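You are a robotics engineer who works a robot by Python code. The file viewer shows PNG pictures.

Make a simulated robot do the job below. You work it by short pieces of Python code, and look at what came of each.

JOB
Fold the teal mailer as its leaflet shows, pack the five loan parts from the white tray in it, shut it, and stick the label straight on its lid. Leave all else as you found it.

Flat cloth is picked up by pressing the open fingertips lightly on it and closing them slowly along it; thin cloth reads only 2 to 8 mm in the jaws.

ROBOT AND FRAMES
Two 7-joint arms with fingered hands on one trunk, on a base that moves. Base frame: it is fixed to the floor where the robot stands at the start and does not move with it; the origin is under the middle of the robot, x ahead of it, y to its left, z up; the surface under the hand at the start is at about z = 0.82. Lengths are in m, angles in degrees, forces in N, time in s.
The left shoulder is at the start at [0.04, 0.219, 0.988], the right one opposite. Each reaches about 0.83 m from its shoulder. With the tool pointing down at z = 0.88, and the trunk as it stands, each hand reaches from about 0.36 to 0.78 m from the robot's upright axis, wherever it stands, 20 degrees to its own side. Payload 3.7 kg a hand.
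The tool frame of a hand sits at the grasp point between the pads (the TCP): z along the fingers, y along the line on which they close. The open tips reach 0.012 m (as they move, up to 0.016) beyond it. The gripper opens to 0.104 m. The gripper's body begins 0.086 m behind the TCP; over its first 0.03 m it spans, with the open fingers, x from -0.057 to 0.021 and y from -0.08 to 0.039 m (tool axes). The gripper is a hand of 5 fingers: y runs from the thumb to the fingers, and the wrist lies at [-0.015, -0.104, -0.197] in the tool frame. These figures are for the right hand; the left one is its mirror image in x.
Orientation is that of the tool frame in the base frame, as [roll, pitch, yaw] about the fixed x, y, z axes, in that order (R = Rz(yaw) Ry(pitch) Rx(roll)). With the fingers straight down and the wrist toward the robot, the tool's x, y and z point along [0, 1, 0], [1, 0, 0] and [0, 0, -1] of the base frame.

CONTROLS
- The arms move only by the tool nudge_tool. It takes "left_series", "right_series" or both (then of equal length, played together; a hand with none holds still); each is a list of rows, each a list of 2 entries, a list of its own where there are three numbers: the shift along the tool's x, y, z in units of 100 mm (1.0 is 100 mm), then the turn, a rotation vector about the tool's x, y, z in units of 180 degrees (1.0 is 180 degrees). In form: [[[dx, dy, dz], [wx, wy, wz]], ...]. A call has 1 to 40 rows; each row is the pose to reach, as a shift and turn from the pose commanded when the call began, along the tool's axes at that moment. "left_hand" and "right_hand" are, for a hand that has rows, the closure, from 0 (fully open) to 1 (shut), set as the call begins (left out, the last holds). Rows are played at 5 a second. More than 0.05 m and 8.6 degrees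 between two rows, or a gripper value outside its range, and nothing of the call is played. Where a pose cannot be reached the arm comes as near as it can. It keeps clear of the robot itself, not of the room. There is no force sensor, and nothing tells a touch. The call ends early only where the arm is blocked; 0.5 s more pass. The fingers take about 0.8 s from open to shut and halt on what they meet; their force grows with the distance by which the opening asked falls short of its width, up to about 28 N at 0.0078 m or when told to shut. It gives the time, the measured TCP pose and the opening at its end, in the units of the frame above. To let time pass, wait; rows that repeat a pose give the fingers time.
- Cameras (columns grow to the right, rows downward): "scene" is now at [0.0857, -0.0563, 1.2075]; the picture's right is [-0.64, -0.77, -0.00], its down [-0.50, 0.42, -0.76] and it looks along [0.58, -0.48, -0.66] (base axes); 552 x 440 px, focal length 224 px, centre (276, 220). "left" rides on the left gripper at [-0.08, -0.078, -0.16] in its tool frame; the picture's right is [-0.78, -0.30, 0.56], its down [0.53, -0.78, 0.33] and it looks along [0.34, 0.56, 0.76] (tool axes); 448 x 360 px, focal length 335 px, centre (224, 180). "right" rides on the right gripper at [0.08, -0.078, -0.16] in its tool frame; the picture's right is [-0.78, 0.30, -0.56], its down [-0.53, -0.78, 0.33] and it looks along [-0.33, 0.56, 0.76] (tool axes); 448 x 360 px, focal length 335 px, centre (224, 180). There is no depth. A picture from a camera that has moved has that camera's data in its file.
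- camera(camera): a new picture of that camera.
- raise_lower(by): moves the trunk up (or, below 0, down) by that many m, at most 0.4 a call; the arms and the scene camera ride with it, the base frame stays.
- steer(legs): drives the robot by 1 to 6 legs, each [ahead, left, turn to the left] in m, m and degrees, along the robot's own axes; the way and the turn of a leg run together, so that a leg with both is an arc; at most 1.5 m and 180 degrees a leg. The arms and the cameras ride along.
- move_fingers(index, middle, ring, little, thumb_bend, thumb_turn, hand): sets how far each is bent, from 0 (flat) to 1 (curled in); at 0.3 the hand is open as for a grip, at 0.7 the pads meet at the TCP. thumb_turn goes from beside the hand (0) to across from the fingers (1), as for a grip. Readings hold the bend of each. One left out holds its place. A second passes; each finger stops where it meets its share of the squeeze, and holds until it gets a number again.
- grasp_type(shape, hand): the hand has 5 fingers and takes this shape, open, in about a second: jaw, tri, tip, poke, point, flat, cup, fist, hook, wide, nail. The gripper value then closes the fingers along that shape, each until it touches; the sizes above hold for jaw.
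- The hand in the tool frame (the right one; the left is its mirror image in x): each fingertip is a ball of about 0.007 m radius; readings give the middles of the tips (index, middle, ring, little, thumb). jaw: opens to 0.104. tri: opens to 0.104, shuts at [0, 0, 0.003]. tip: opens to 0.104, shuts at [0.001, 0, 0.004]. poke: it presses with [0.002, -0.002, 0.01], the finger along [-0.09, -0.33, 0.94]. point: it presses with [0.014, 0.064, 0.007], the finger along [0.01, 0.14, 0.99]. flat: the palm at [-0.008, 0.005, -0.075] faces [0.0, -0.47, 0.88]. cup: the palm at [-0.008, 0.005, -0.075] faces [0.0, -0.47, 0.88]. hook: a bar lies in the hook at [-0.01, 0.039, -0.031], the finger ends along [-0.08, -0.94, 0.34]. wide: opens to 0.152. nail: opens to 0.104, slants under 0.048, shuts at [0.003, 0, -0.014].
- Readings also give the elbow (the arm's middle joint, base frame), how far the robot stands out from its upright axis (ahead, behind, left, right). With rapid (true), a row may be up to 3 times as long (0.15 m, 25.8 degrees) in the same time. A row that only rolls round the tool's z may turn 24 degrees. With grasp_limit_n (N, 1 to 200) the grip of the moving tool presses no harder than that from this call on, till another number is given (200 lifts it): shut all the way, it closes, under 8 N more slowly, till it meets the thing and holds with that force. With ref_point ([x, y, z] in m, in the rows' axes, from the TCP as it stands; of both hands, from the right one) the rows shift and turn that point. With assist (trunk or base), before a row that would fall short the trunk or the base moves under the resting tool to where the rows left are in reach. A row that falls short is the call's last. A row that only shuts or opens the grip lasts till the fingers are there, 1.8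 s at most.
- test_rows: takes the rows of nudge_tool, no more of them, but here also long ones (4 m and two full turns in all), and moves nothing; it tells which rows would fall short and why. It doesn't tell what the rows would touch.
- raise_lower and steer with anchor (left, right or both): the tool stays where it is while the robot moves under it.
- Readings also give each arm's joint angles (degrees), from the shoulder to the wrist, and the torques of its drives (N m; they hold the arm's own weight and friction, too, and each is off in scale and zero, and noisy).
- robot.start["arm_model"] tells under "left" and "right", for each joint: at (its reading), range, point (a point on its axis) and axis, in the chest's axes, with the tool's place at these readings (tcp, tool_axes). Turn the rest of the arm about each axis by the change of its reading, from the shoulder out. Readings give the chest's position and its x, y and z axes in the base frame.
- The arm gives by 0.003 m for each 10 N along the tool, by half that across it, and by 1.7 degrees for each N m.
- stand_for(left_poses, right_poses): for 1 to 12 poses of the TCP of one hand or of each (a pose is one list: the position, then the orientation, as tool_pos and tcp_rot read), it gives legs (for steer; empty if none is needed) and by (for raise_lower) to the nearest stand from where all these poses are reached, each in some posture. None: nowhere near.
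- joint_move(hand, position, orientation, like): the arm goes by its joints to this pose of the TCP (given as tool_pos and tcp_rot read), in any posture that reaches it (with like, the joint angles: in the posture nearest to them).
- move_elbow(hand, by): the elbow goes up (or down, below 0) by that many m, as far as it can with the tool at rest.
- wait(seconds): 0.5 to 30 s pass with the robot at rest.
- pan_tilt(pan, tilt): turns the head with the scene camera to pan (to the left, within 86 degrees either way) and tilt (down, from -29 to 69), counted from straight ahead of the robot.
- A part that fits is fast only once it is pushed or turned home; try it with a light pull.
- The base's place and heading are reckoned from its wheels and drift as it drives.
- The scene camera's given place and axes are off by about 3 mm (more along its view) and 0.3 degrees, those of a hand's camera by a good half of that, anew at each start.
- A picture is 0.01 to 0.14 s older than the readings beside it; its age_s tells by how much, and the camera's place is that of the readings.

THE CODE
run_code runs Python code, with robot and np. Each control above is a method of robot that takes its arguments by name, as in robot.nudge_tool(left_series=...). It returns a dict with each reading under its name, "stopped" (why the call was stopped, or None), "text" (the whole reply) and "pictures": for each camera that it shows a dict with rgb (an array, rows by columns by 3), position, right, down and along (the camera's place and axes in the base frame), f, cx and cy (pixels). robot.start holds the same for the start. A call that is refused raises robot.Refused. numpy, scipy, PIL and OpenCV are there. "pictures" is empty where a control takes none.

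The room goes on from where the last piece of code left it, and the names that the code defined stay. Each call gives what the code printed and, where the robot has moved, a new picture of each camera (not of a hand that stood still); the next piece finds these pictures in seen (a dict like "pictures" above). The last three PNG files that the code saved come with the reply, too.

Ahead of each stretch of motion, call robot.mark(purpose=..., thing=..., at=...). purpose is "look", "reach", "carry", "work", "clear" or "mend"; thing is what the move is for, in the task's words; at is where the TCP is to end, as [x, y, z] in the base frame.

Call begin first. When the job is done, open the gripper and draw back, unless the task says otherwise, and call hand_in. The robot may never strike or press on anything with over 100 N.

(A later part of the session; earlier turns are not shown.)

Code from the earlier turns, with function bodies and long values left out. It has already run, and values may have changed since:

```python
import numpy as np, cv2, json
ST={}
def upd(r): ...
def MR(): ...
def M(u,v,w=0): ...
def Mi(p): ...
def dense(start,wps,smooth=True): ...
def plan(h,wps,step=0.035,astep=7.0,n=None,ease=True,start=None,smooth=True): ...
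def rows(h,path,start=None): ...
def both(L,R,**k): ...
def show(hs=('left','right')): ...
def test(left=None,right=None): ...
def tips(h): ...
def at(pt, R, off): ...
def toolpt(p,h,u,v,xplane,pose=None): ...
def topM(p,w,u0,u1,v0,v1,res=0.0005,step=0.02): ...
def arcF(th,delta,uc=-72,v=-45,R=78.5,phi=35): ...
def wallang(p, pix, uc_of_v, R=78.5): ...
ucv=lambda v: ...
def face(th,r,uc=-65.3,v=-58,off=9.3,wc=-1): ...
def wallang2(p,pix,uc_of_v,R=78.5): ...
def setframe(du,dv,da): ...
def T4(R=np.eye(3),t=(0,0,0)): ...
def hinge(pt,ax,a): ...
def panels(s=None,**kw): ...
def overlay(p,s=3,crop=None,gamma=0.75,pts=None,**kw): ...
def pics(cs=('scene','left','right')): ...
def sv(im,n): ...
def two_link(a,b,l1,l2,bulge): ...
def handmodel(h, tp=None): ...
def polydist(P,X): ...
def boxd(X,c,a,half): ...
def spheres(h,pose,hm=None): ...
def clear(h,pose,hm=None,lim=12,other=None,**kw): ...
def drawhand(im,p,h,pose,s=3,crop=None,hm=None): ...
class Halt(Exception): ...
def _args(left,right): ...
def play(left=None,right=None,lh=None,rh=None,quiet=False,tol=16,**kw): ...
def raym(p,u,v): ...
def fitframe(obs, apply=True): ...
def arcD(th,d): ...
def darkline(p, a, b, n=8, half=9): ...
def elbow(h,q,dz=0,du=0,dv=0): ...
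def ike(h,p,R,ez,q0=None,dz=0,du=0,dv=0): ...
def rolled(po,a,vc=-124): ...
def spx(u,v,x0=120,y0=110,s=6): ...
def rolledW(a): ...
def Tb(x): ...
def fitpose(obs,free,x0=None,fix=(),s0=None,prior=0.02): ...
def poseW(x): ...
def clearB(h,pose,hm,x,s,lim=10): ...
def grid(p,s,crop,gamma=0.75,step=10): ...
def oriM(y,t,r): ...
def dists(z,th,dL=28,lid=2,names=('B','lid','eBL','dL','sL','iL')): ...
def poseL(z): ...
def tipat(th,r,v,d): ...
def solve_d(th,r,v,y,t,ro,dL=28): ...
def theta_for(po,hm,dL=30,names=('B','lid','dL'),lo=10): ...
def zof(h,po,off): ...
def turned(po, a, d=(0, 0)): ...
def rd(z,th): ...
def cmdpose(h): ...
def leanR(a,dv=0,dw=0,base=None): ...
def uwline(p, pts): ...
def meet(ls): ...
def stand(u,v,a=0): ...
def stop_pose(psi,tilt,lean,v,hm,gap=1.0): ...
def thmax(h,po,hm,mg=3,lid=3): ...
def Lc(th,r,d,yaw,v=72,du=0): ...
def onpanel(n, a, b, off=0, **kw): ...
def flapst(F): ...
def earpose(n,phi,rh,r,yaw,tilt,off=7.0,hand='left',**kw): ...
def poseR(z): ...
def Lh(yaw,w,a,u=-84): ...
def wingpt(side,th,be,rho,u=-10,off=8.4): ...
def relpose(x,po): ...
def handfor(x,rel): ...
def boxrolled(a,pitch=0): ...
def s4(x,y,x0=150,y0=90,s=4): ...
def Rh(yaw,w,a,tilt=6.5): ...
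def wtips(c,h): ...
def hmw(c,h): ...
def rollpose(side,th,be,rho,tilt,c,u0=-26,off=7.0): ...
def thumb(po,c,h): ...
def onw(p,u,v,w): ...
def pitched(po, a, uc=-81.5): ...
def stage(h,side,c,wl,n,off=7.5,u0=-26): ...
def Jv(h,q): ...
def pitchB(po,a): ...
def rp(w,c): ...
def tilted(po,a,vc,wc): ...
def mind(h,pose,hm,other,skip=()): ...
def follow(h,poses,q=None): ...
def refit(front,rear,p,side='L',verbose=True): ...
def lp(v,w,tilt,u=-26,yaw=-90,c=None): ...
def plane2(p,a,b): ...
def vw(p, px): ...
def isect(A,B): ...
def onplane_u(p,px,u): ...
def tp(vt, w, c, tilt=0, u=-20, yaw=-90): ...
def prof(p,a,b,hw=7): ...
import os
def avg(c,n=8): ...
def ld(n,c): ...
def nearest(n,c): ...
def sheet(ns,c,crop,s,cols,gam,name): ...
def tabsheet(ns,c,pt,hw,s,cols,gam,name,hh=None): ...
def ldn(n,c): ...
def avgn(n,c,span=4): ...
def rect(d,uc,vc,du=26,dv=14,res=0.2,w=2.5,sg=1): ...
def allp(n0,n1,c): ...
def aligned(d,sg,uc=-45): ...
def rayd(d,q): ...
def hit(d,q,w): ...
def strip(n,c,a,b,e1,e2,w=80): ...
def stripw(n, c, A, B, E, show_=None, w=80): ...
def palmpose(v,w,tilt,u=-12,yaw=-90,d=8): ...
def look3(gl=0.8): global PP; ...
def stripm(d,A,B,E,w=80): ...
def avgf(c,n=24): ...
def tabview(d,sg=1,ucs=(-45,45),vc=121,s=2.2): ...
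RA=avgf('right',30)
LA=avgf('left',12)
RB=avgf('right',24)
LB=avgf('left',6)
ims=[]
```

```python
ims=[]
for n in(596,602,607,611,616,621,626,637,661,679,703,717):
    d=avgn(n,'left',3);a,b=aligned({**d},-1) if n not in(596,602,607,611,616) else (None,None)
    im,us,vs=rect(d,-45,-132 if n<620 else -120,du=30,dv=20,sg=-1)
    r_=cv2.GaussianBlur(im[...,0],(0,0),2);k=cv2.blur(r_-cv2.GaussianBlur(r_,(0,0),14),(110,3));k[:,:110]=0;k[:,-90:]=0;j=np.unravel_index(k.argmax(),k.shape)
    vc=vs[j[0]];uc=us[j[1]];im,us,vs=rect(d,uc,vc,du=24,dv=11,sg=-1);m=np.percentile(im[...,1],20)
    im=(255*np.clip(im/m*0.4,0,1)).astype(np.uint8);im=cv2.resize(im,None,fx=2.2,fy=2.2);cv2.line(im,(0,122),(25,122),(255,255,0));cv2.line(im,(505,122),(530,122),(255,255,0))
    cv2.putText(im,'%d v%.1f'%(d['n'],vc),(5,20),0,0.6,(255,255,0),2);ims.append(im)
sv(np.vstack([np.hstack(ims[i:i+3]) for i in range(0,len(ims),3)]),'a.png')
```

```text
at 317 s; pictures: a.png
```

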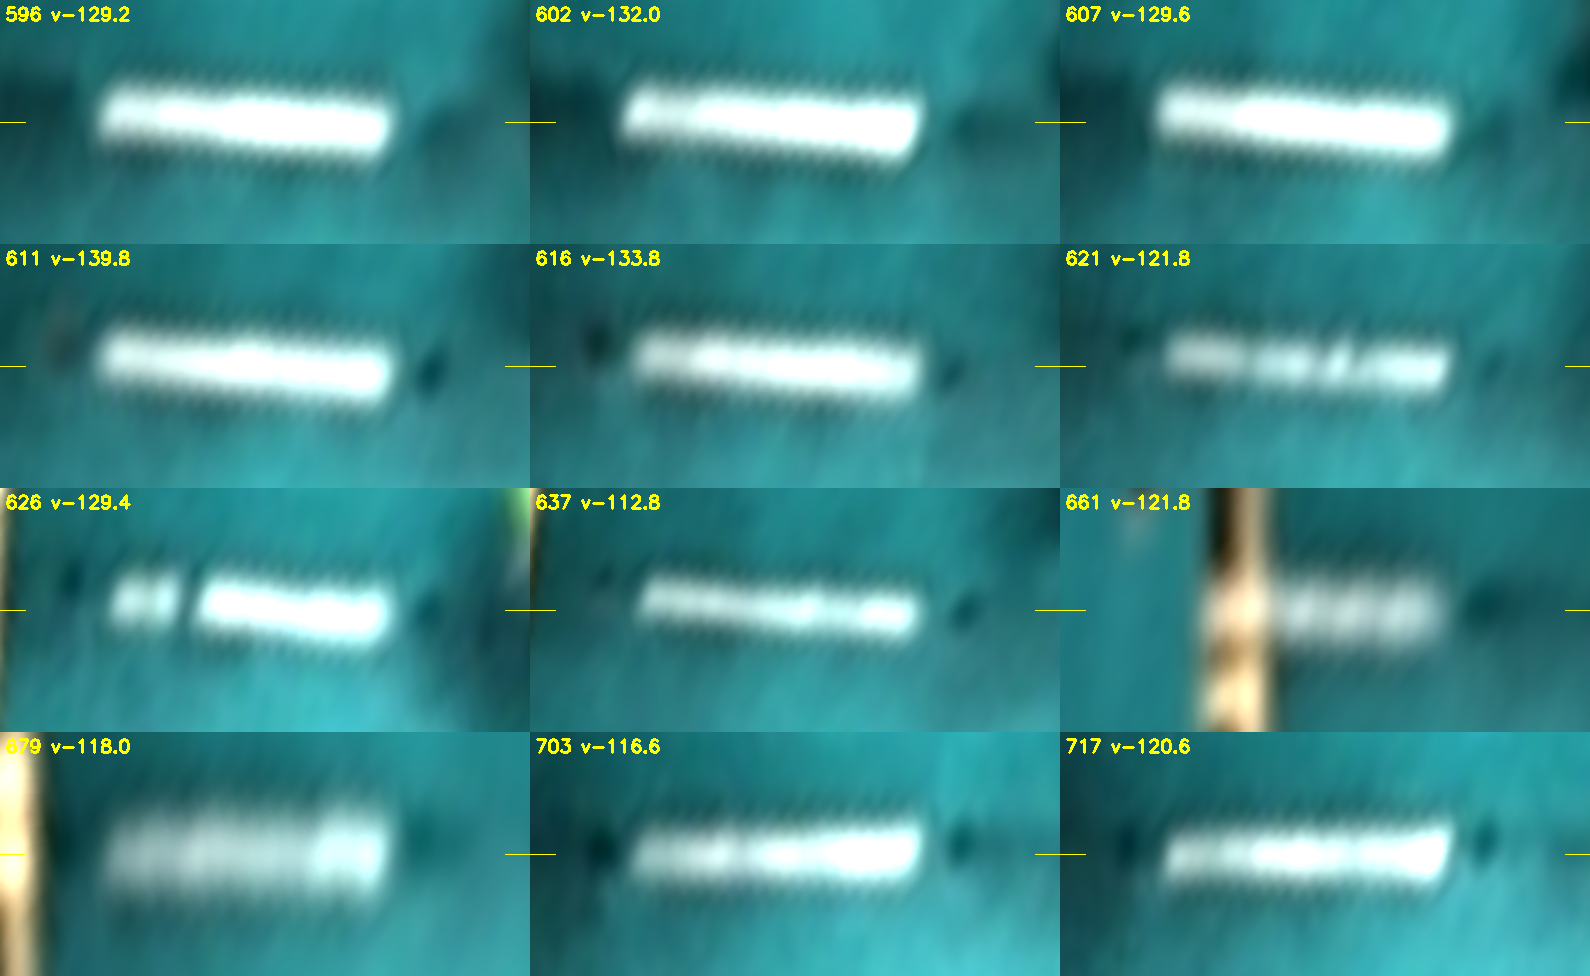

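```python
def photo(d,sg,uc=-45,v0=(80,140),nm=''):
    im,us,vs=rect(d,uc,sg*(v0[0]+v0[1])/2,du=22,dv=(v0[1]-v0[0])/2,sg=sg)
    r_=cv2.GaussianBlur(im[...,0],(0,0),2);k=cv2.blur(r_-cv2.GaussianBlur(r_,(0,0),14),(80,3));k[:,:70]=0;k[:,-70:]=0;j=np.unravel_index(k.argmax(),k.shape)
    im,us,vs=rect(d,us[j[1]]-4,vs[j[0]],du=5,dv=14,sg=sg);pr=im.mean(1);x=(vs-vs[len(vs)//2])*sg
    P=M(uc,vs[len(vs)//2],2.5)-d['position'];P=MR().T@P;el=np.arctan2(-P[2],abs(P[1]))
    lin=(np.clip(pr,0,255)/255)**2.2
    wall=lin[(x>6)&(x<11)].mean(0);bg=lin[(abs(x)>5)&(abs(x)<8)].mean(0)
    I=((lin[abs(x)<4]-bg).sum(0)*0.2)*np.tan(el)
    Ig=((pr[abs(x)<4,0]-pr[(abs(x)>5)&(abs(x)<8),0].mean()).sum()*0.2)*np.tan(el)
    print('%-10s v %.1f el %.0f wall rgb'%(nm,vs[len(vs)//2],np.degrees(el)),pr[(x>6)&(x<11)].mean(0).round(0),'peak',pr[abs(x)<1].mean(0).round(0),'lin red/wall green %.2f  gamma %.2f'%(I[0]/wall[1],Ig/pr[(x>6)&(x<11),1].mean()))
    return x,pr
def fl(n0,n1,c):
    A=allp(n0,n1,c);d=dict(A[0]);d['rgb']=np.mean([a['rgb'].astype(np.float32) for a in A if np.abs(a['position']-d['position']).max()<1e-4],0);return d
for nm,d in[('L516',fl(516,520,'right')),('L565',fl(565,570,'right')),('L571',fl(571,575,'right')),('L622',fl(622,625,'right')),('L638',fl(638,642,'right')),('L668',fl(668,672,'right')),('L674',fl(674,678,'right')),('L712',fl(712,715,'right')),('L716',fl(716,737,'right')),('RA',RA),('RB',RB)]: photo(d,1,nm=nm)
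for nm,d in[('R572',fl(572,575,'left')),('R592',fl(590,595,'left')),('R602',fl(602,606,'left')),('R611',fl(611,615,'left')),('R616',fl(616,620,'left')),('R621',fl(621,625,'left')),('R637',fl(637,642,'left')),('R717',fl(717,737,'left'))]: photo(d,-1,v0=(95,150),nm=nm)
```

```text
L516       v 96.2 el 40 wall rgb [ 2. 13. 14.] peak [31. 44. 43.] lin red/wall green 15.78  gamma 6.29
L565       v 110.6 el 31 wall rgb [1. 5. 5.] peak [ 7. 11. 12.] lin red/wall green 4.00  gamma 2.04
L571       v 111.6 el 32 wall rgb [1. 4. 5.] peak [ 6. 11. 10.] lin red/wall green 3.61  gamma 1.92
L622       v 101.4 el 30 wall rgb [1. 9. 9.] peak [23. 33. 32.] lin red/wall green 13.36  gamma 5.01
L638       v 113.6 el 29 wall rgb [1. 8. 9.] peak [21. 32. 32.] lin red/wall green 13.19  gamma 4.91
L668       v 125.4 el 30 wall rgb [0. 3. 4.] peak [5. 8. 8.] lin red/wall green 3.15  gamma 1.91
L674       v 111.0 el 31 wall rgb [ 1. 10. 11.] peak [29. 41. 40.] lin red/wall green 16.61  gamma 5.94
L712       v 118.4 el 30 wall rgb [0. 5. 5.] peak [ 6. 10. 10.] lin red/wall green 2.18  gamma 1.21
L716       v 105.4 el 32 wall rgb [1. 8. 8.] peak [17. 25. 25.] lin red/wall green 9.09  gamma 3.86
RA         v 120.8 el 30 wall rgb [0. 4. 4.] peak [5. 9. 9.] lin red/wall green 3.02  gamma 1.90
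RB         v 115.8 el 31 wall rgb [1. 5. 5.] peak [ 8. 14. 14.] lin red/wall green 5.38  gamma 2.64
R572       v -112.8 el 32 wall rgb [17. 66. 67.] peak [131. 145. 142.] lin red/wall green 10.49  gamma 4.91
R592       v -113.8 el 32 wall rgb [16. 60. 63.] peak [125. 138. 135.] lin red/wall green 11.53  gamma 5.21
R602       v -131.8 el 31 wall rgb [13. 50. 52.] peak [ 99. 112. 110.] lin red/wall green 10.11  gamma 4.76
R611       v -140.2 el 30 wall rgb [10. 39. 40.] peak [78. 90. 89.] lin red/wall green 9.68  gamma 4.42
R616       v -133.8 el 30 wall rgb [13. 46. 48.] peak [ 94. 106. 105.] lin red/wall green 10.07  gamma 4.49
R621       v -121.6 el 32 wall rgb [12. 49. 51.] peak [68. 87. 87.] lin red/wall green 4.45  gamma 2.81
R637       v -113.2 el 34 wall rgb [ 9. 39. 40.] peak [59. 74. 73.] lin red/wall green 5.22  gamma 3.05
R717       v -120.6 el 31 wall rgb [11. 46. 48.] peak [ 86. 100.  98.] lin red/wall green 8.61  gamma 4.22
at 317 s; pictures: none, as the robot has not moved
```

```python
import io,contextlib
def fw(d,sg,nm,v0=(80,140),uc=-45):
    im,us,vs=rect(d,uc,sg*(v0[0]+v0[1])/2,du=22,dv=(v0[1]-v0[0])/2,sg=sg)
    best=None
    r_=cv2.GaussianBlur(im[...,0],(0,0),1.5);r_=r_-cv2.GaussianBlur(r_,(0,0),14);H,Wd=r_.shape
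    for a in np.arange(-9,9.1,0.5):
        Mx=cv2.getRotationMatrix2D((Wd/2,H/2),a,1);k=cv2.blur(cv2.warpAffine(r_,Mx,(Wd,H)),(90,3));k[:,:70]=0;k[:,-70:]=0;k[:50]=0;k[-50:]=0
        if best is None or k.max()>best[0]: best=(k.max(),Mx,np.unravel_index(k.argmax(),k.shape))
    _,Mx,j=best;i2=cv2.warpAffine(im,Mx,(Wd,H));pr=i2[j[0]-50:j[0]+51,j[1]-45:j[1]+45].mean((1,2));x=-np.arange(-50,51)*0.2
    P=MR().T@(M(uc,vs[j[0]],2.5)-d['position']);el=np.arctan2(-P[2],abs(P[1]))
    bg=pr[(x>5)&(x<8)].mean();y=(pr-bg)/(pr[40:61].max()-bg);xx=np.linspace(-5,5,501);yy=np.interp(xx,x[::-1],y[::-1]);m=xx[yy>0.5]
    print('%-6s FWHM (height) %.2f'%(nm,(m.max()-m.min())*np.tan(el)),'peak/bg %.1f'%(pr[40:61].max()/bg),'front min %.2f'%y[(x<-1.5)&(x>-6)].min())
for nm,d in[('L516',fl(516,520,'right')),('L565',fl(565,570,'right')),('L571',fl(571,575,'right')),('L576',fl(576,580,'right')),('L622',fl(622,625,'right')),('L638',fl(638,642,'right')),('L668',fl(668,672,'right')),('L674',fl(674,678,'right')),('L712',fl(712,715,'right')),('L716',fl(716,737,'right')),('RA',RA),('RB',RB)]: fw(d,1,nm)
for nm,d in[('R572',fl(572,575,'left')),('R592',fl(590,595,'left')),('R602',fl(602,606,'left')),('R611',fl(611,615,'left')),('R616',fl(616,620,'left')),('R621',fl(621,625,'left')),('R637',fl(637,642,'left')),('R717',fl(717,737,'left'))]: fw(d,-1,nm,v0=(95,160))
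```

```text
L516   FWHM (height) 2.47 peak/bg 5.1 front min -0.13
L565   FWHM (height) 1.51 peak/bg 3.7 front min -0.31
L571   FWHM (height) 1.53 peak/bg 3.6 front min -0.34
L576   FWHM (height) 1.58 peak/bg 3.7 front min -0.30
L622   FWHM (height) 1.85 peak/bg 5.0 front min -0.16
L638   FWHM (height) 1.88 peak/bg 5.2 front min -0.13
L668   FWHM (height) 1.48 peak/bg 3.5 front min -0.34
L674   FWHM (height) 1.99 peak/bg 5.1 front min -0.17
L712   FWHM (height) 1.52 peak/bg 3.2 front min -0.36
L716   FWHM (height) 1.82 peak/bg 4.5 front min -0.19
RA     FWHM (height) 1.58 peak/bg 3.6 front min -0.15
RB     FWHM (height) 1.62 peak/bg 4.2 front min -0.19
R572   FWHM (height) 2.44 peak/bg 2.9 front min -0.11
R592   FWHM (height) 2.46 peak/bg 2.9 front min -0.13
R602   FWHM (height) 2.39 peak/bg 3.0 front min -0.08
R611   FWHM (height) 2.48 peak/bg 3.1 front min 0.08
R616   FWHM (height) 2.41 peak/bg 3.0 front min 0.06
R621   FWHM (height) 2.36 peak/bg 2.3 front min 0.14
R637   FWHM (height) 2.18 peak/bg 2.5 front min 0.06
R717   FWHM (height) 2.40 peak/bg 2.9 front min 0.08
at 317 s; pictures: none, as the robot has not moved
```

```python
def chk(n=20):
    global RB,LB
    print(ST['left_bend'],ST['left_fingertips'][:4]);show()
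    R0=RB;RB=avgf('right',n);LB=avgf('left',6)
    sv(np.vstack([tabview(R0),tabview(RB)]),'a.png');fw(RB,1,'now')
    sv(grid({'rgb':RB['rgb'].astype(np.uint8)},5,(230,0,448,140),0.45),'b.png')
    sv(grid({'rgb':LB['rgb'].astype(np.uint8)},8,(220,50,320,130),0.8),'c.png')
r=play(left=plan('left',[palmpose(122,78.5,20)],step=0.005),tol=20,quiet=True)
upd(robot.move_fingers(hand='left',index=0.742,middle=0.742,ring=0.742,little=0.735))
chk()
```

```text
[0.74, 0.75, 0.74, 0.71, 0.25, 0.34] [[-0.005, -0.0004, -0.0013], [0.011, -0.0056, -0.0048], [0.0261, -0.0021, -0.0083], [0.0424, 0.0082, -0.0152]]
left M [-19.1 110.2  11.2] err [0.9 1.2 3.8] aerr 0.3 gap 0.0972 q [57.3, 38.6, -66.7, 79.6, 120.1, -65.1, -76.7] tq [10.63, 4.61, 5.34, 2.83, -0.16, -0.01, -0.2]
right M [   2.  -118.3   36.1] err [ 0.4 -0.1  0.1] aerr 0.2 gap 0.0032 q [80.9, 49.3, -92.5, 95.3, 113.5, -56.8, -55.8] tq [13.92, 2.22, 6.87, -0.49, 0.11, -0.06, 0.01]
now    FWHM (height) 1.46 peak/bg 2.8 front min -0.43
at 319 s; pictures: scene, left, a.png, b.png, c.png
```

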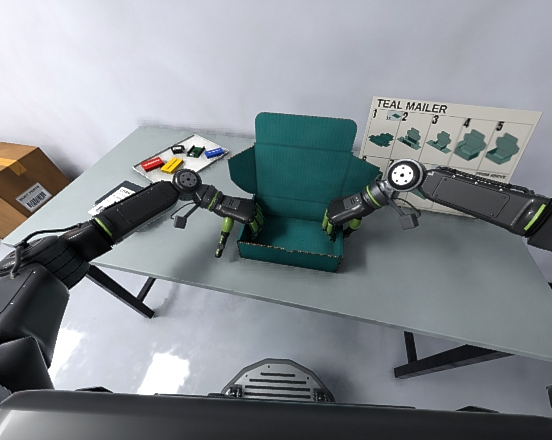

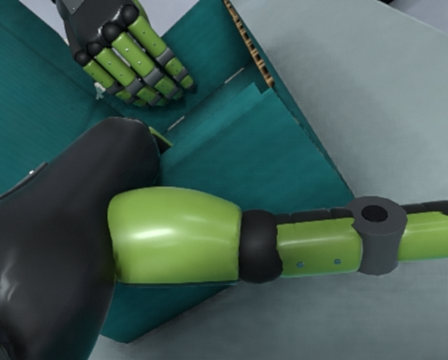

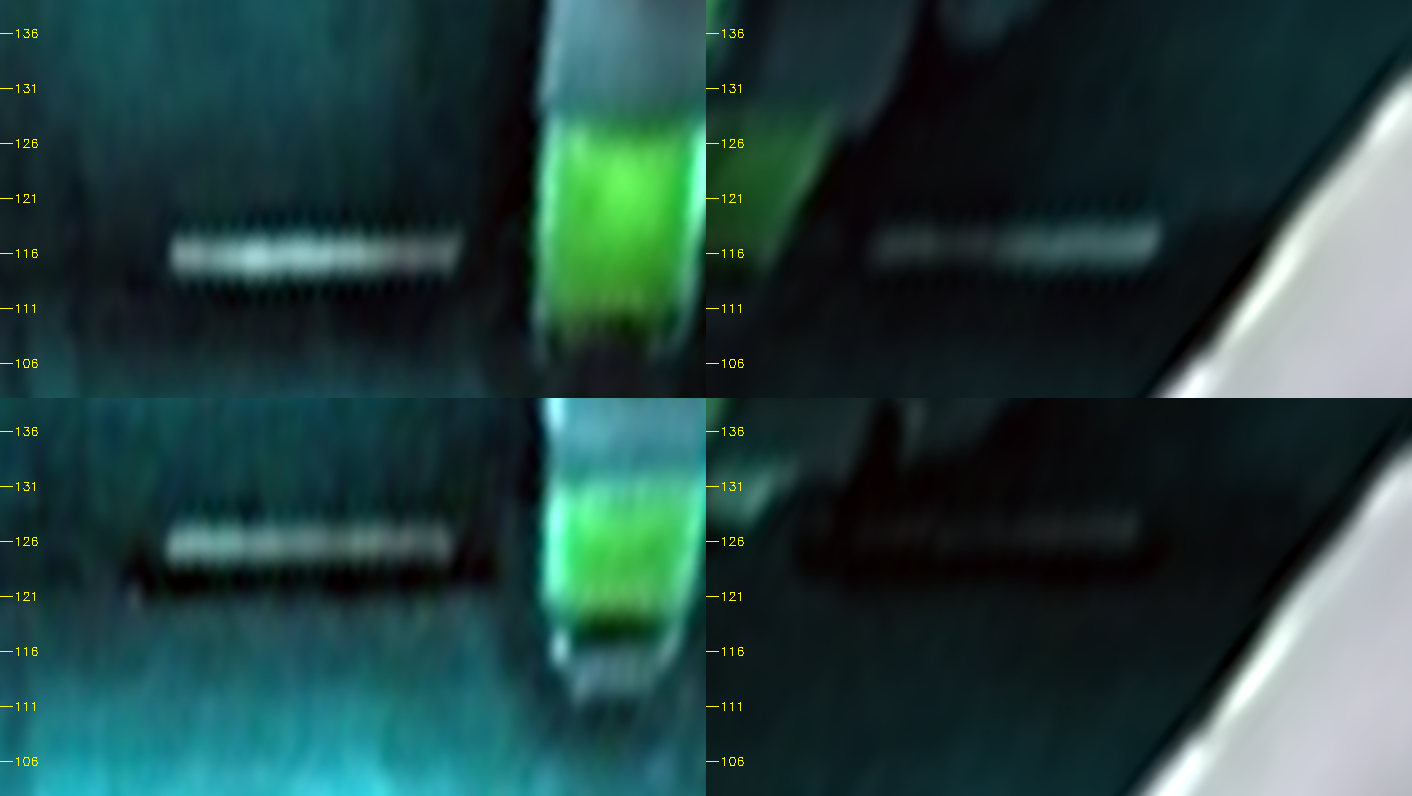

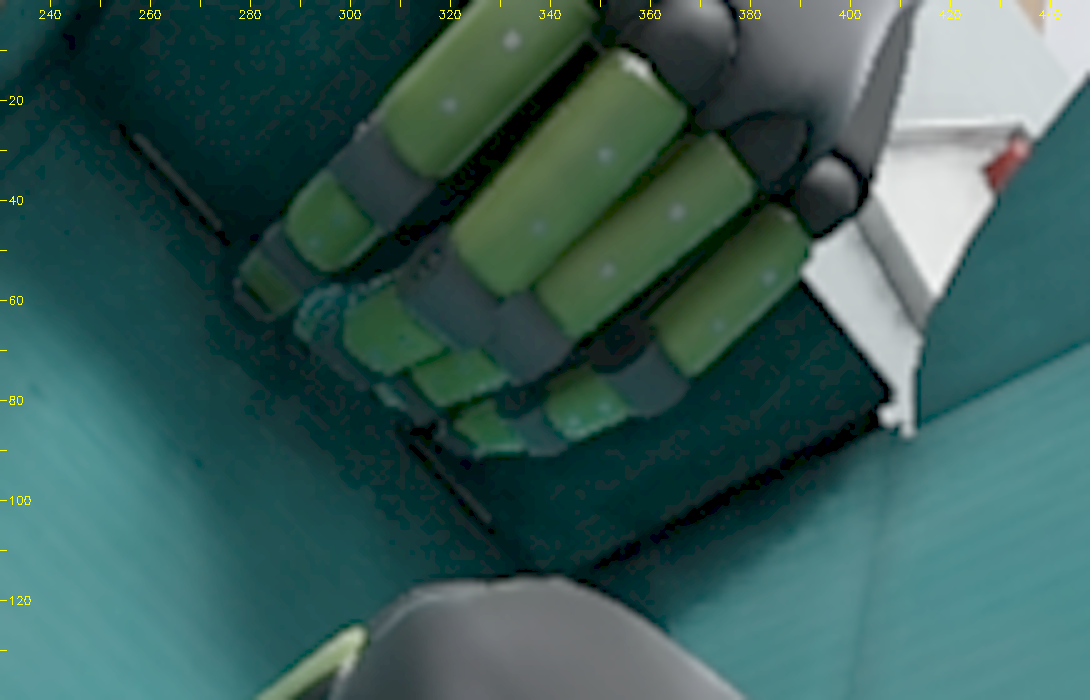

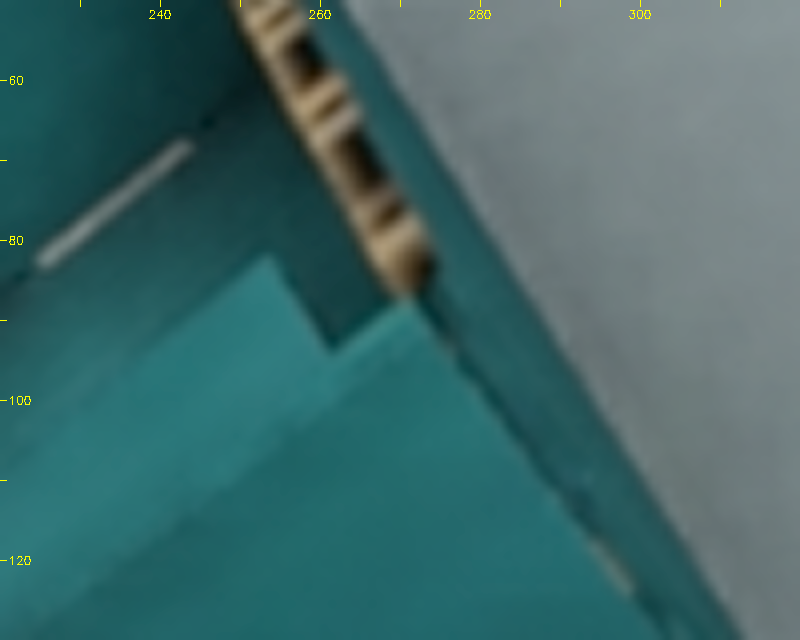

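```python
r=play(left=[palmpose(122,83.5,20),palmpose(121,84,20),palmpose(120,84,20)],tol=20,quiet=True)
chk()
```

```text
[0.74, 0.75, 0.74, 0.74, 0.24, 0.34] [[-0.0046, -0.0017, -0.0021], [0.011, -0.0056, -0.0048], [0.027, -0.0013, -0.0063], [0.0396, 0.0003, -0.0156]]
left M [-20.2 107.8  12.1] err [-0.2  0.9 -0.8] aerr 0.3 gap 0.0967 q [57.6, 38.7, -66.7, 80.3, 119.8, -65.1, -76.0] tq [12.67, 3.56, 7.57, 3.76, 0.71, 0.25, -0.07]
right M [   1.9 -118.2   35.9] err [ 0.3  0.  -0.1] aerr 0.3 gap 0.0032 q [81.0, 49.4, -92.5, 95.4, 113.4, -56.8, -55.7] tq [14.1, 1.98, 6.81, -0.21, 0.09, 0.13, 0.05]
now    FWHM (height) 1.48 peak/bg 3.0 front min -0.23
at 320 s; pictures: scene, a.png, b.png, c.png
```

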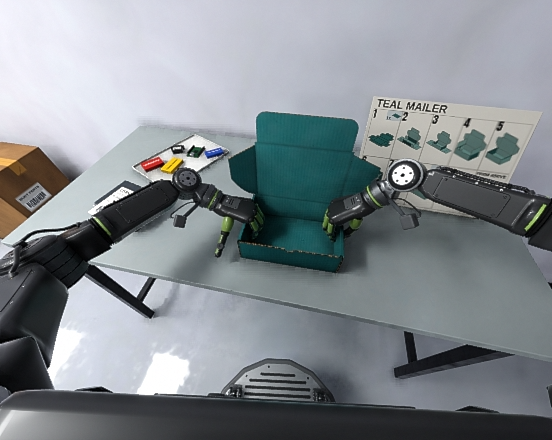

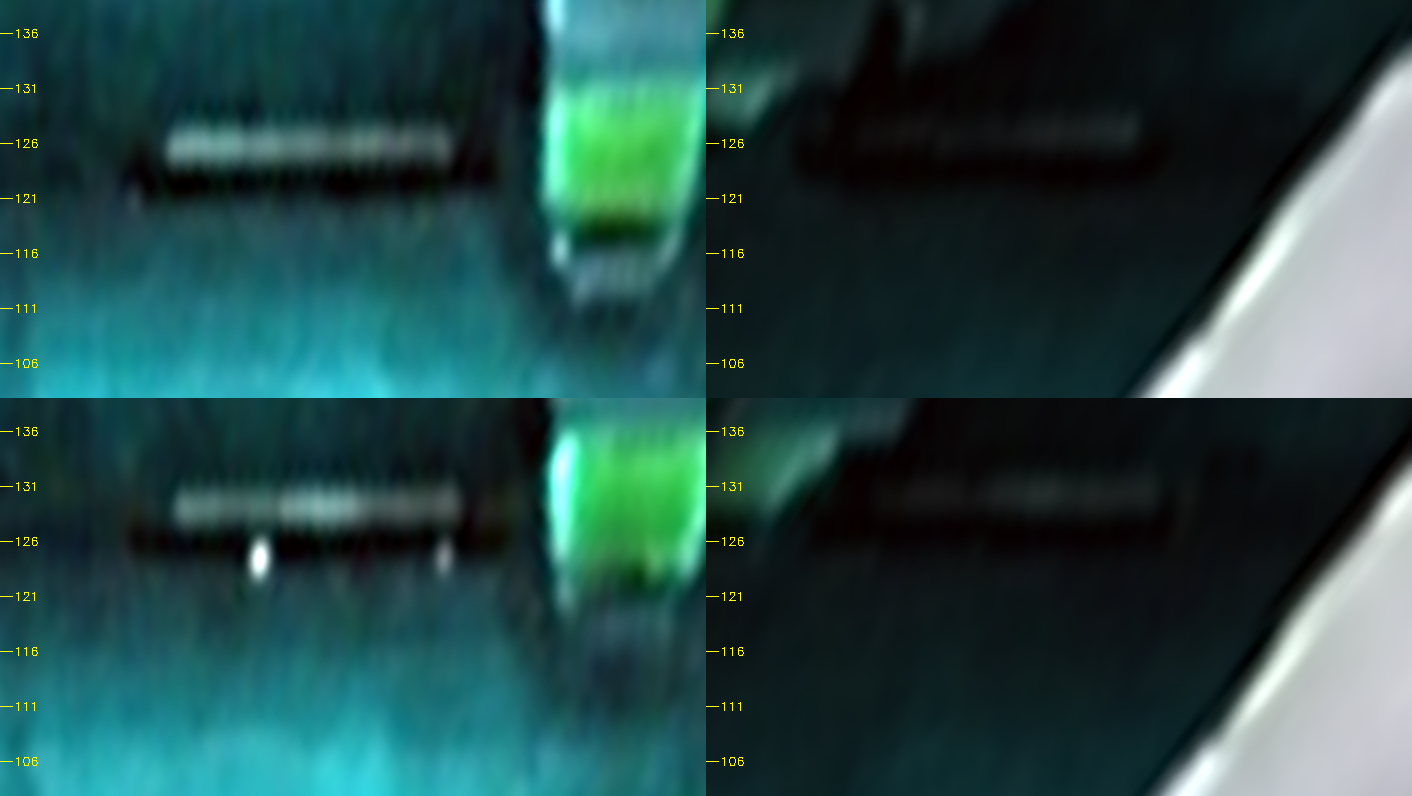

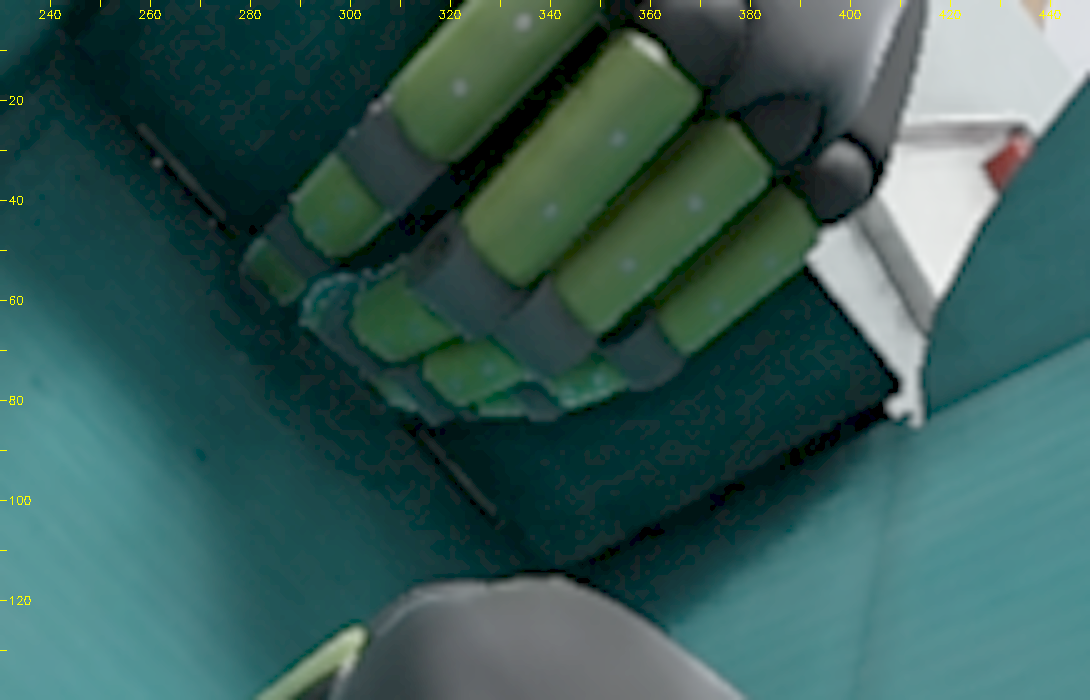

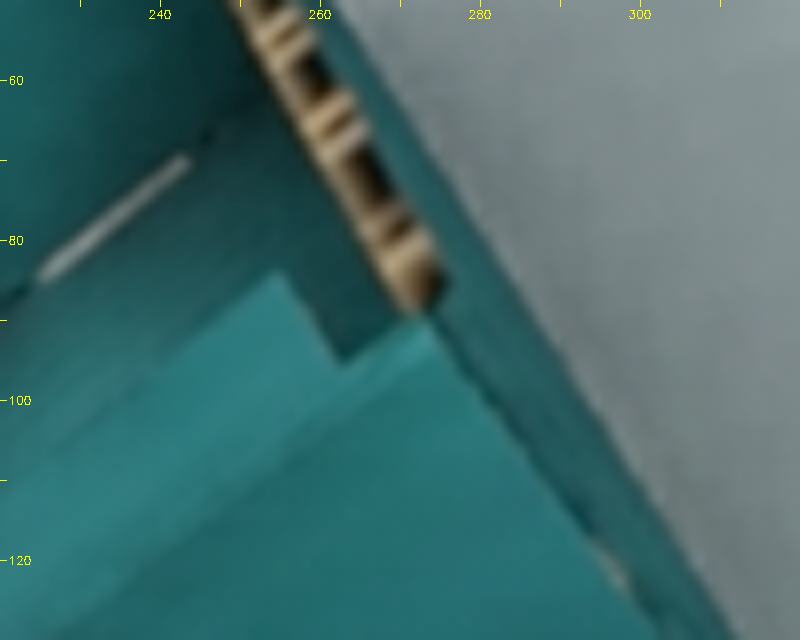

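```python
r=play(left=[palmpose(118.8,83.5,20),palmpose(117.5,83,20)],tol=20,quiet=True)
chk()
```

```text
[0.74, 0.76, 0.74, 0.74, 0.24, 0.34] [[-0.0046, -0.0017, -0.0021], [0.0107, -0.0062, -0.0044], [0.027, -0.0013, -0.0063], [0.0396, 0.0015, -0.0157]]
left M [-19.  104.7  11.8] err [ 1.   0.2 -0.1] aerr 0.1 gap 0.0968 q [57.4, 38.4, -66.6, 80.3, 119.7, -64.8, -75.9] tq [12.04, 3.16, 7.51, 3.88, 0.85, 0.23, -0.14]
right M [   2.1 -118.7   35.8] err [ 0.4 -0.5 -0.2] aerr 0.3 gap 0.0034 q [81.0, 49.4, -92.6, 95.4, 113.4, -56.9, -55.7] tq [14.0, 1.32, 6.88, -0.06, 0.2, 0.29, 0.06]
now    FWHM (height) 1.51 peak/bg 3.4 front min -0.29
at 321 s; pictures: scene, a.png, b.png, c.png
```

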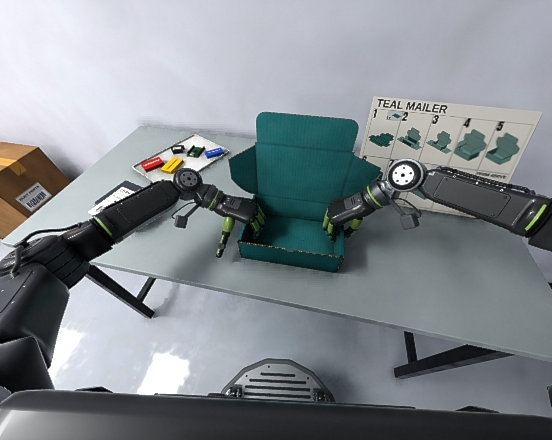

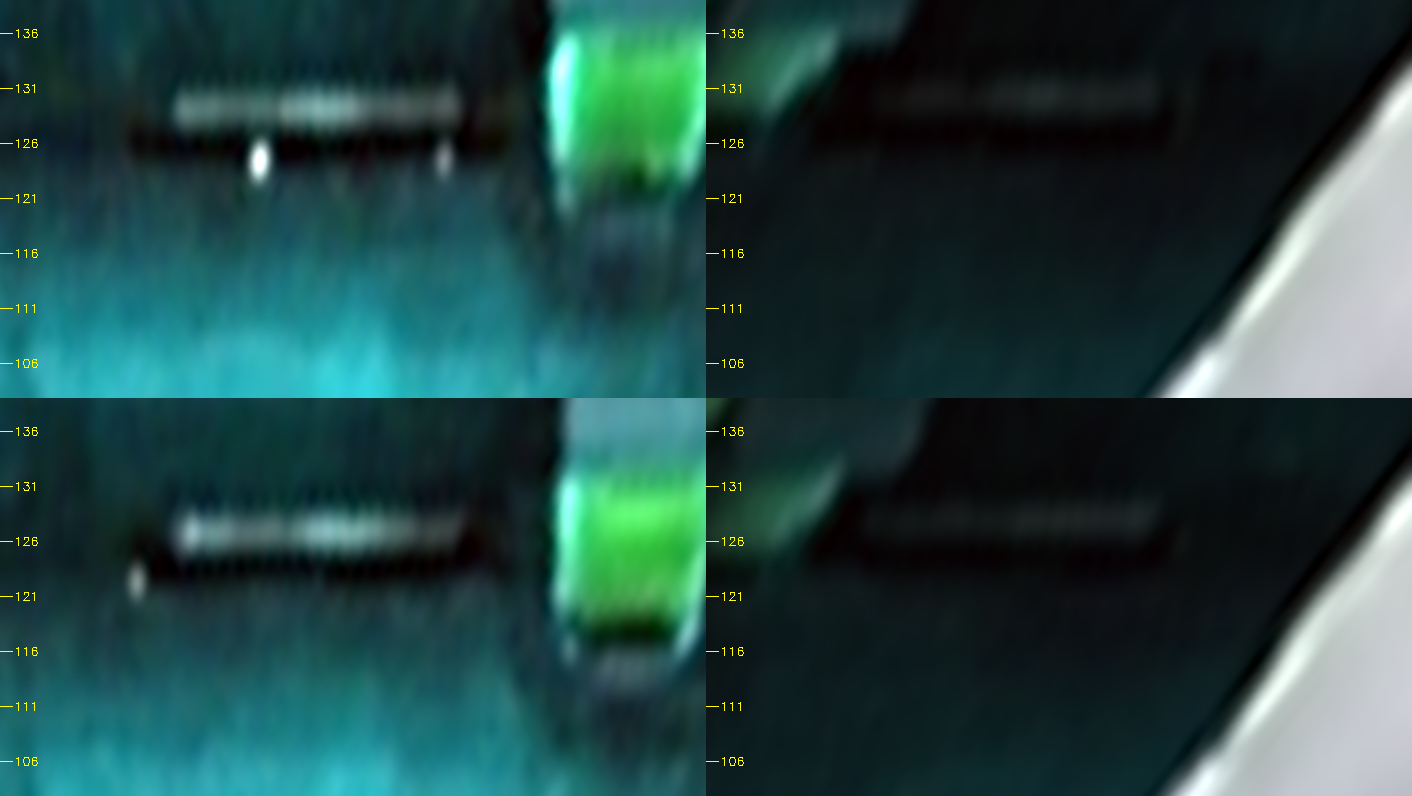

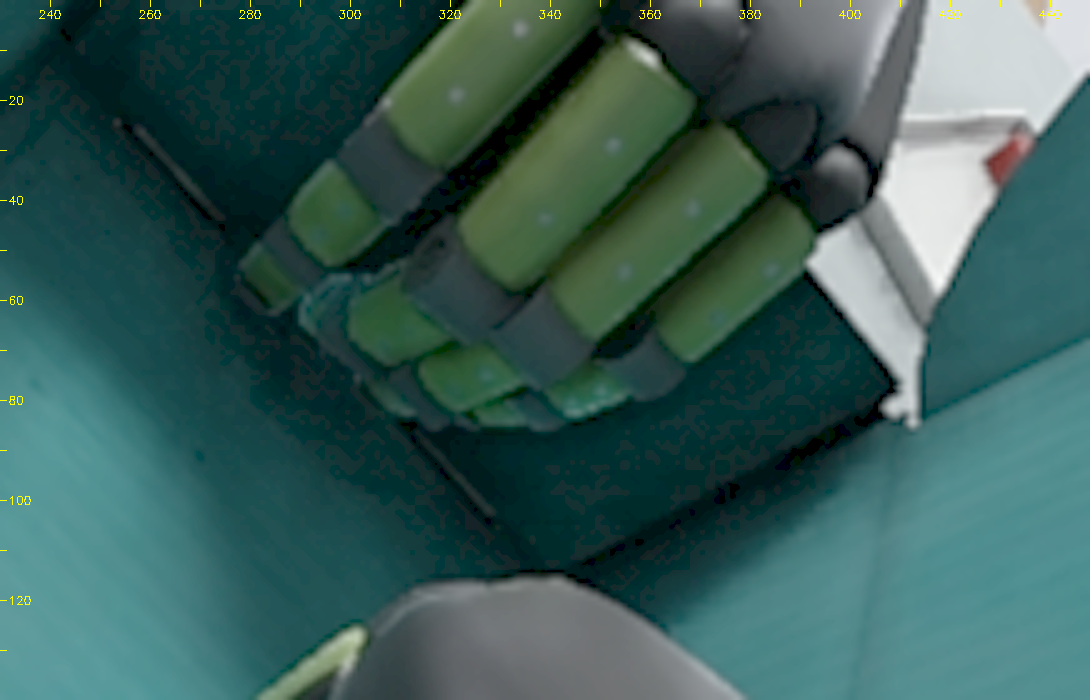

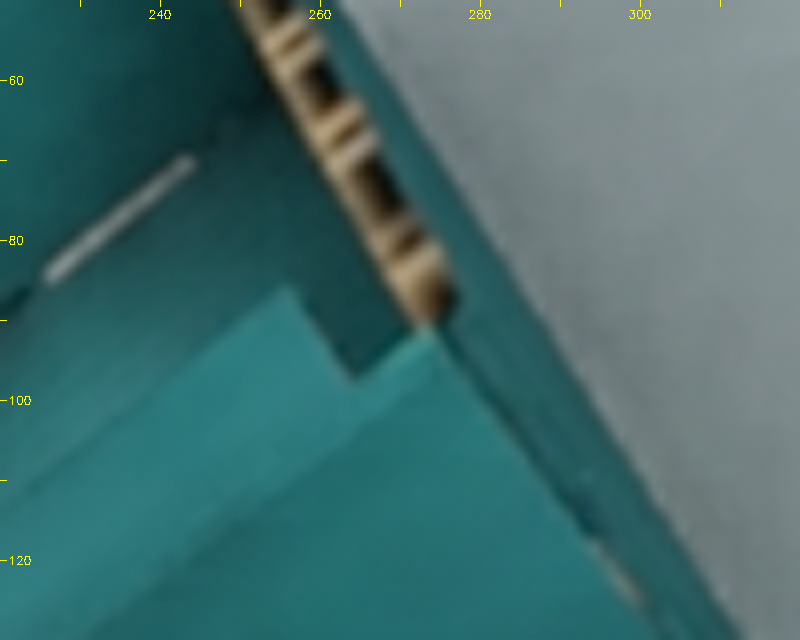

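```python
def tabprof(d,sg=1,v0=(100,145),uc=-45):
    im,us,vs=rect(d,uc,sg*(v0[0]+v0[1])/2,du=26,dv=(v0[1]-v0[0])/2,sg=sg);best=None
    r_=cv2.GaussianBlur(im[...,0],(0,0),1.5);r_=np.clip(r_-cv2.GaussianBlur(r_,(0,0),14),-6,8);H,Wd=r_.shape
    for a in np.arange(-9,9.1,0.5):
        Mx=cv2.getRotationMatrix2D((Wd/2,H/2),a,1);k=cv2.blur(cv2.warpAffine(r_,Mx,(Wd,H)),(124,3));k[:,:95]=0;k[:,-95:]=0;k[:50]=0;k[-50:]=0
        if best is None or k.max()>best[0]: best=(k.max(),Mx,np.unravel_index(k.argmax(),k.shape))
    _,Mx,j=best;i2=cv2.warpAffine(im,Mx,(Wd,H))[j[0]-50:j[0]+51].mean(2)
    mid=np.median(i2[:,j[1]-50:j[1]+50],1);end=i2[:,j[1]-82:j[1]-70].mean(1);return -np.arange(-50,51)*0.2,mid,end
def plotp(L):
    im=np.full((800,1100,3),255,np.uint8);cols=[(255,0,0),(0,150,0),(0,0,255),(0,0,0),(200,0,200),(0,170,200),(220,150,0)]
    for k in range(-10,11): cv2.line(im,(550+k*50,0),(550+k*50,800),(220,220,220));cv2.putText(im,str(k),(545+k*50,795),0,0.5,(0,0,0))
    for i,(nm,d) in enumerate(L):
        x,m,e=tabprof(d);n=m[(x>5)&(x<8)].mean()
        cv2.polylines(im,[np.c_[550+x*50,450-m/n*100].astype(np.int32)],False,cols[i],2);cv2.polylines(im,[np.c_[550+x*50,780-e/n*130].astype(np.int32)],False,cols[i],2)
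        cv2.putText(im,nm,(10,20+20*i),0,0.6,cols[i],2)
    return im
N=max(int(f[:f.index('_')]) for f in os.listdir('pics'));print(N)
seq=[];last=None
for d in allp(737,N+1,'right'):
    if last is None or np.abs(d['position']-last).max()>5e-5 or d['n']-seq[-1][1]>3: seq.append([d['n'],d['n']])
    seq[-1][1]=d['n'];last=d['position']
print(seq)
big=[s for s in seq if s[1]-s[0]>=15]
sv(plotp([('%d'%a,fl(a,b+1,'right')) for a,b in big[-5:]]+[('565',fl(565,570,'right'))]),'a.png')
```

```text
951
[[749, 749], [755, 756], [760, 761], [768, 772], [783, 817], [833, 856], [863, 863], [867, 886], [893, 893], [896, 915], [922, 922], [925, 944], [951, 951]]
at 321 s; pictures: a.png
```

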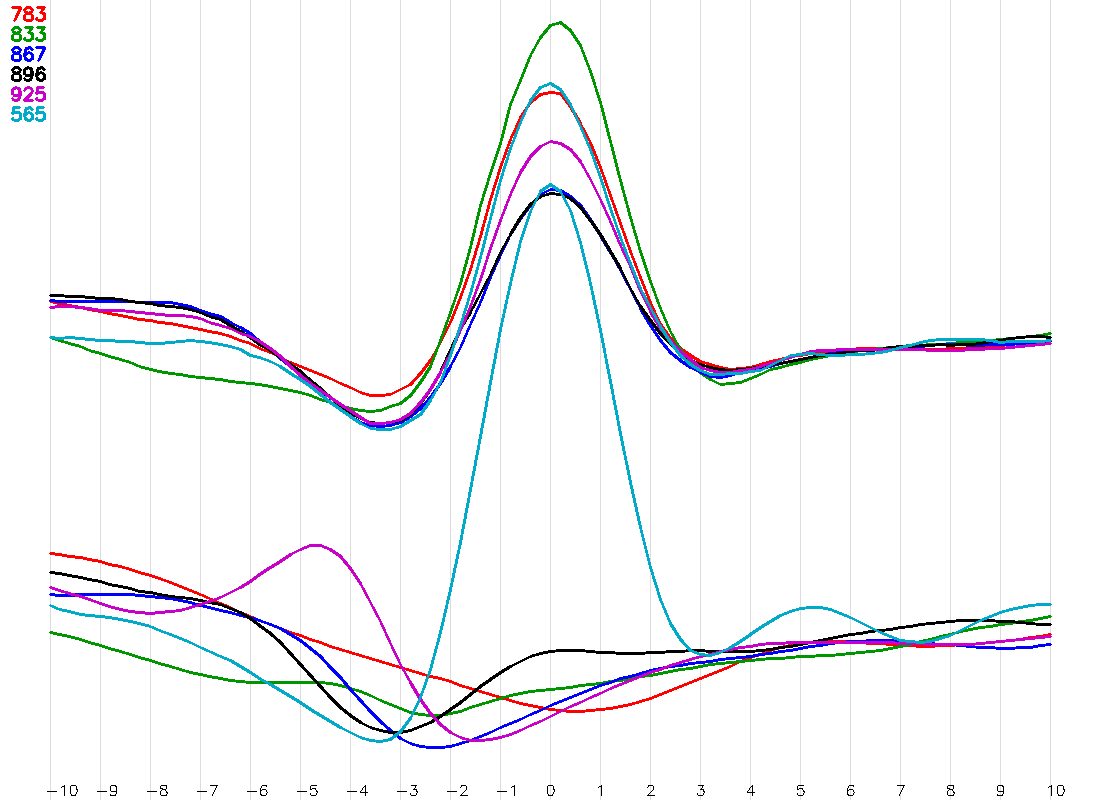

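```python
r=play(left=[palmpose(116.8,82.5,20),palmpose(116.8,79,20),palmpose(117.2,75,20),palmpose(117.8,71,20),palmpose(117.8,71,20)],tol=20,quiet=True)
RP=RB;chk()
sv(plotp([('before',RP),('now',RB),('RA',RA)]),'b.png')
```

```text
[0.74, 0.76, 0.74, 0.74, 0.25, 0.34] [[-0.0052, -0.0033, -0.0017], [0.0103, -0.0067, -0.0059], [0.027, -0.0013, -0.0063], [0.0396, 0.0015, -0.0157]]
left M [-18.7 102.7  10.8] err [ 1.3 -2.1 10.9] aerr 0.3 gap 0.0959 q [57.6, 38.1, -67.7, 79.2, 120.7, -64.1, -77.3] tq [6.07, 5.17, 2.16, 0.86, -1.79, -0.18, -0.42]
right M [   2.4 -118.6   36.8] err [ 0.7 -0.4  0.8] aerr 0.2 gap 0.0034 q [80.7, 49.2, -92.6, 95.0, 113.5, -56.8, -56.0] tq [13.85, 0.73, 7.03, -0.19, 0.36, 0.09, 0.03]
now    FWHM (height) 1.45 peak/bg 3.0 front min -0.32
at 322 s; pictures: scene, a.png, c.png, b.png
```

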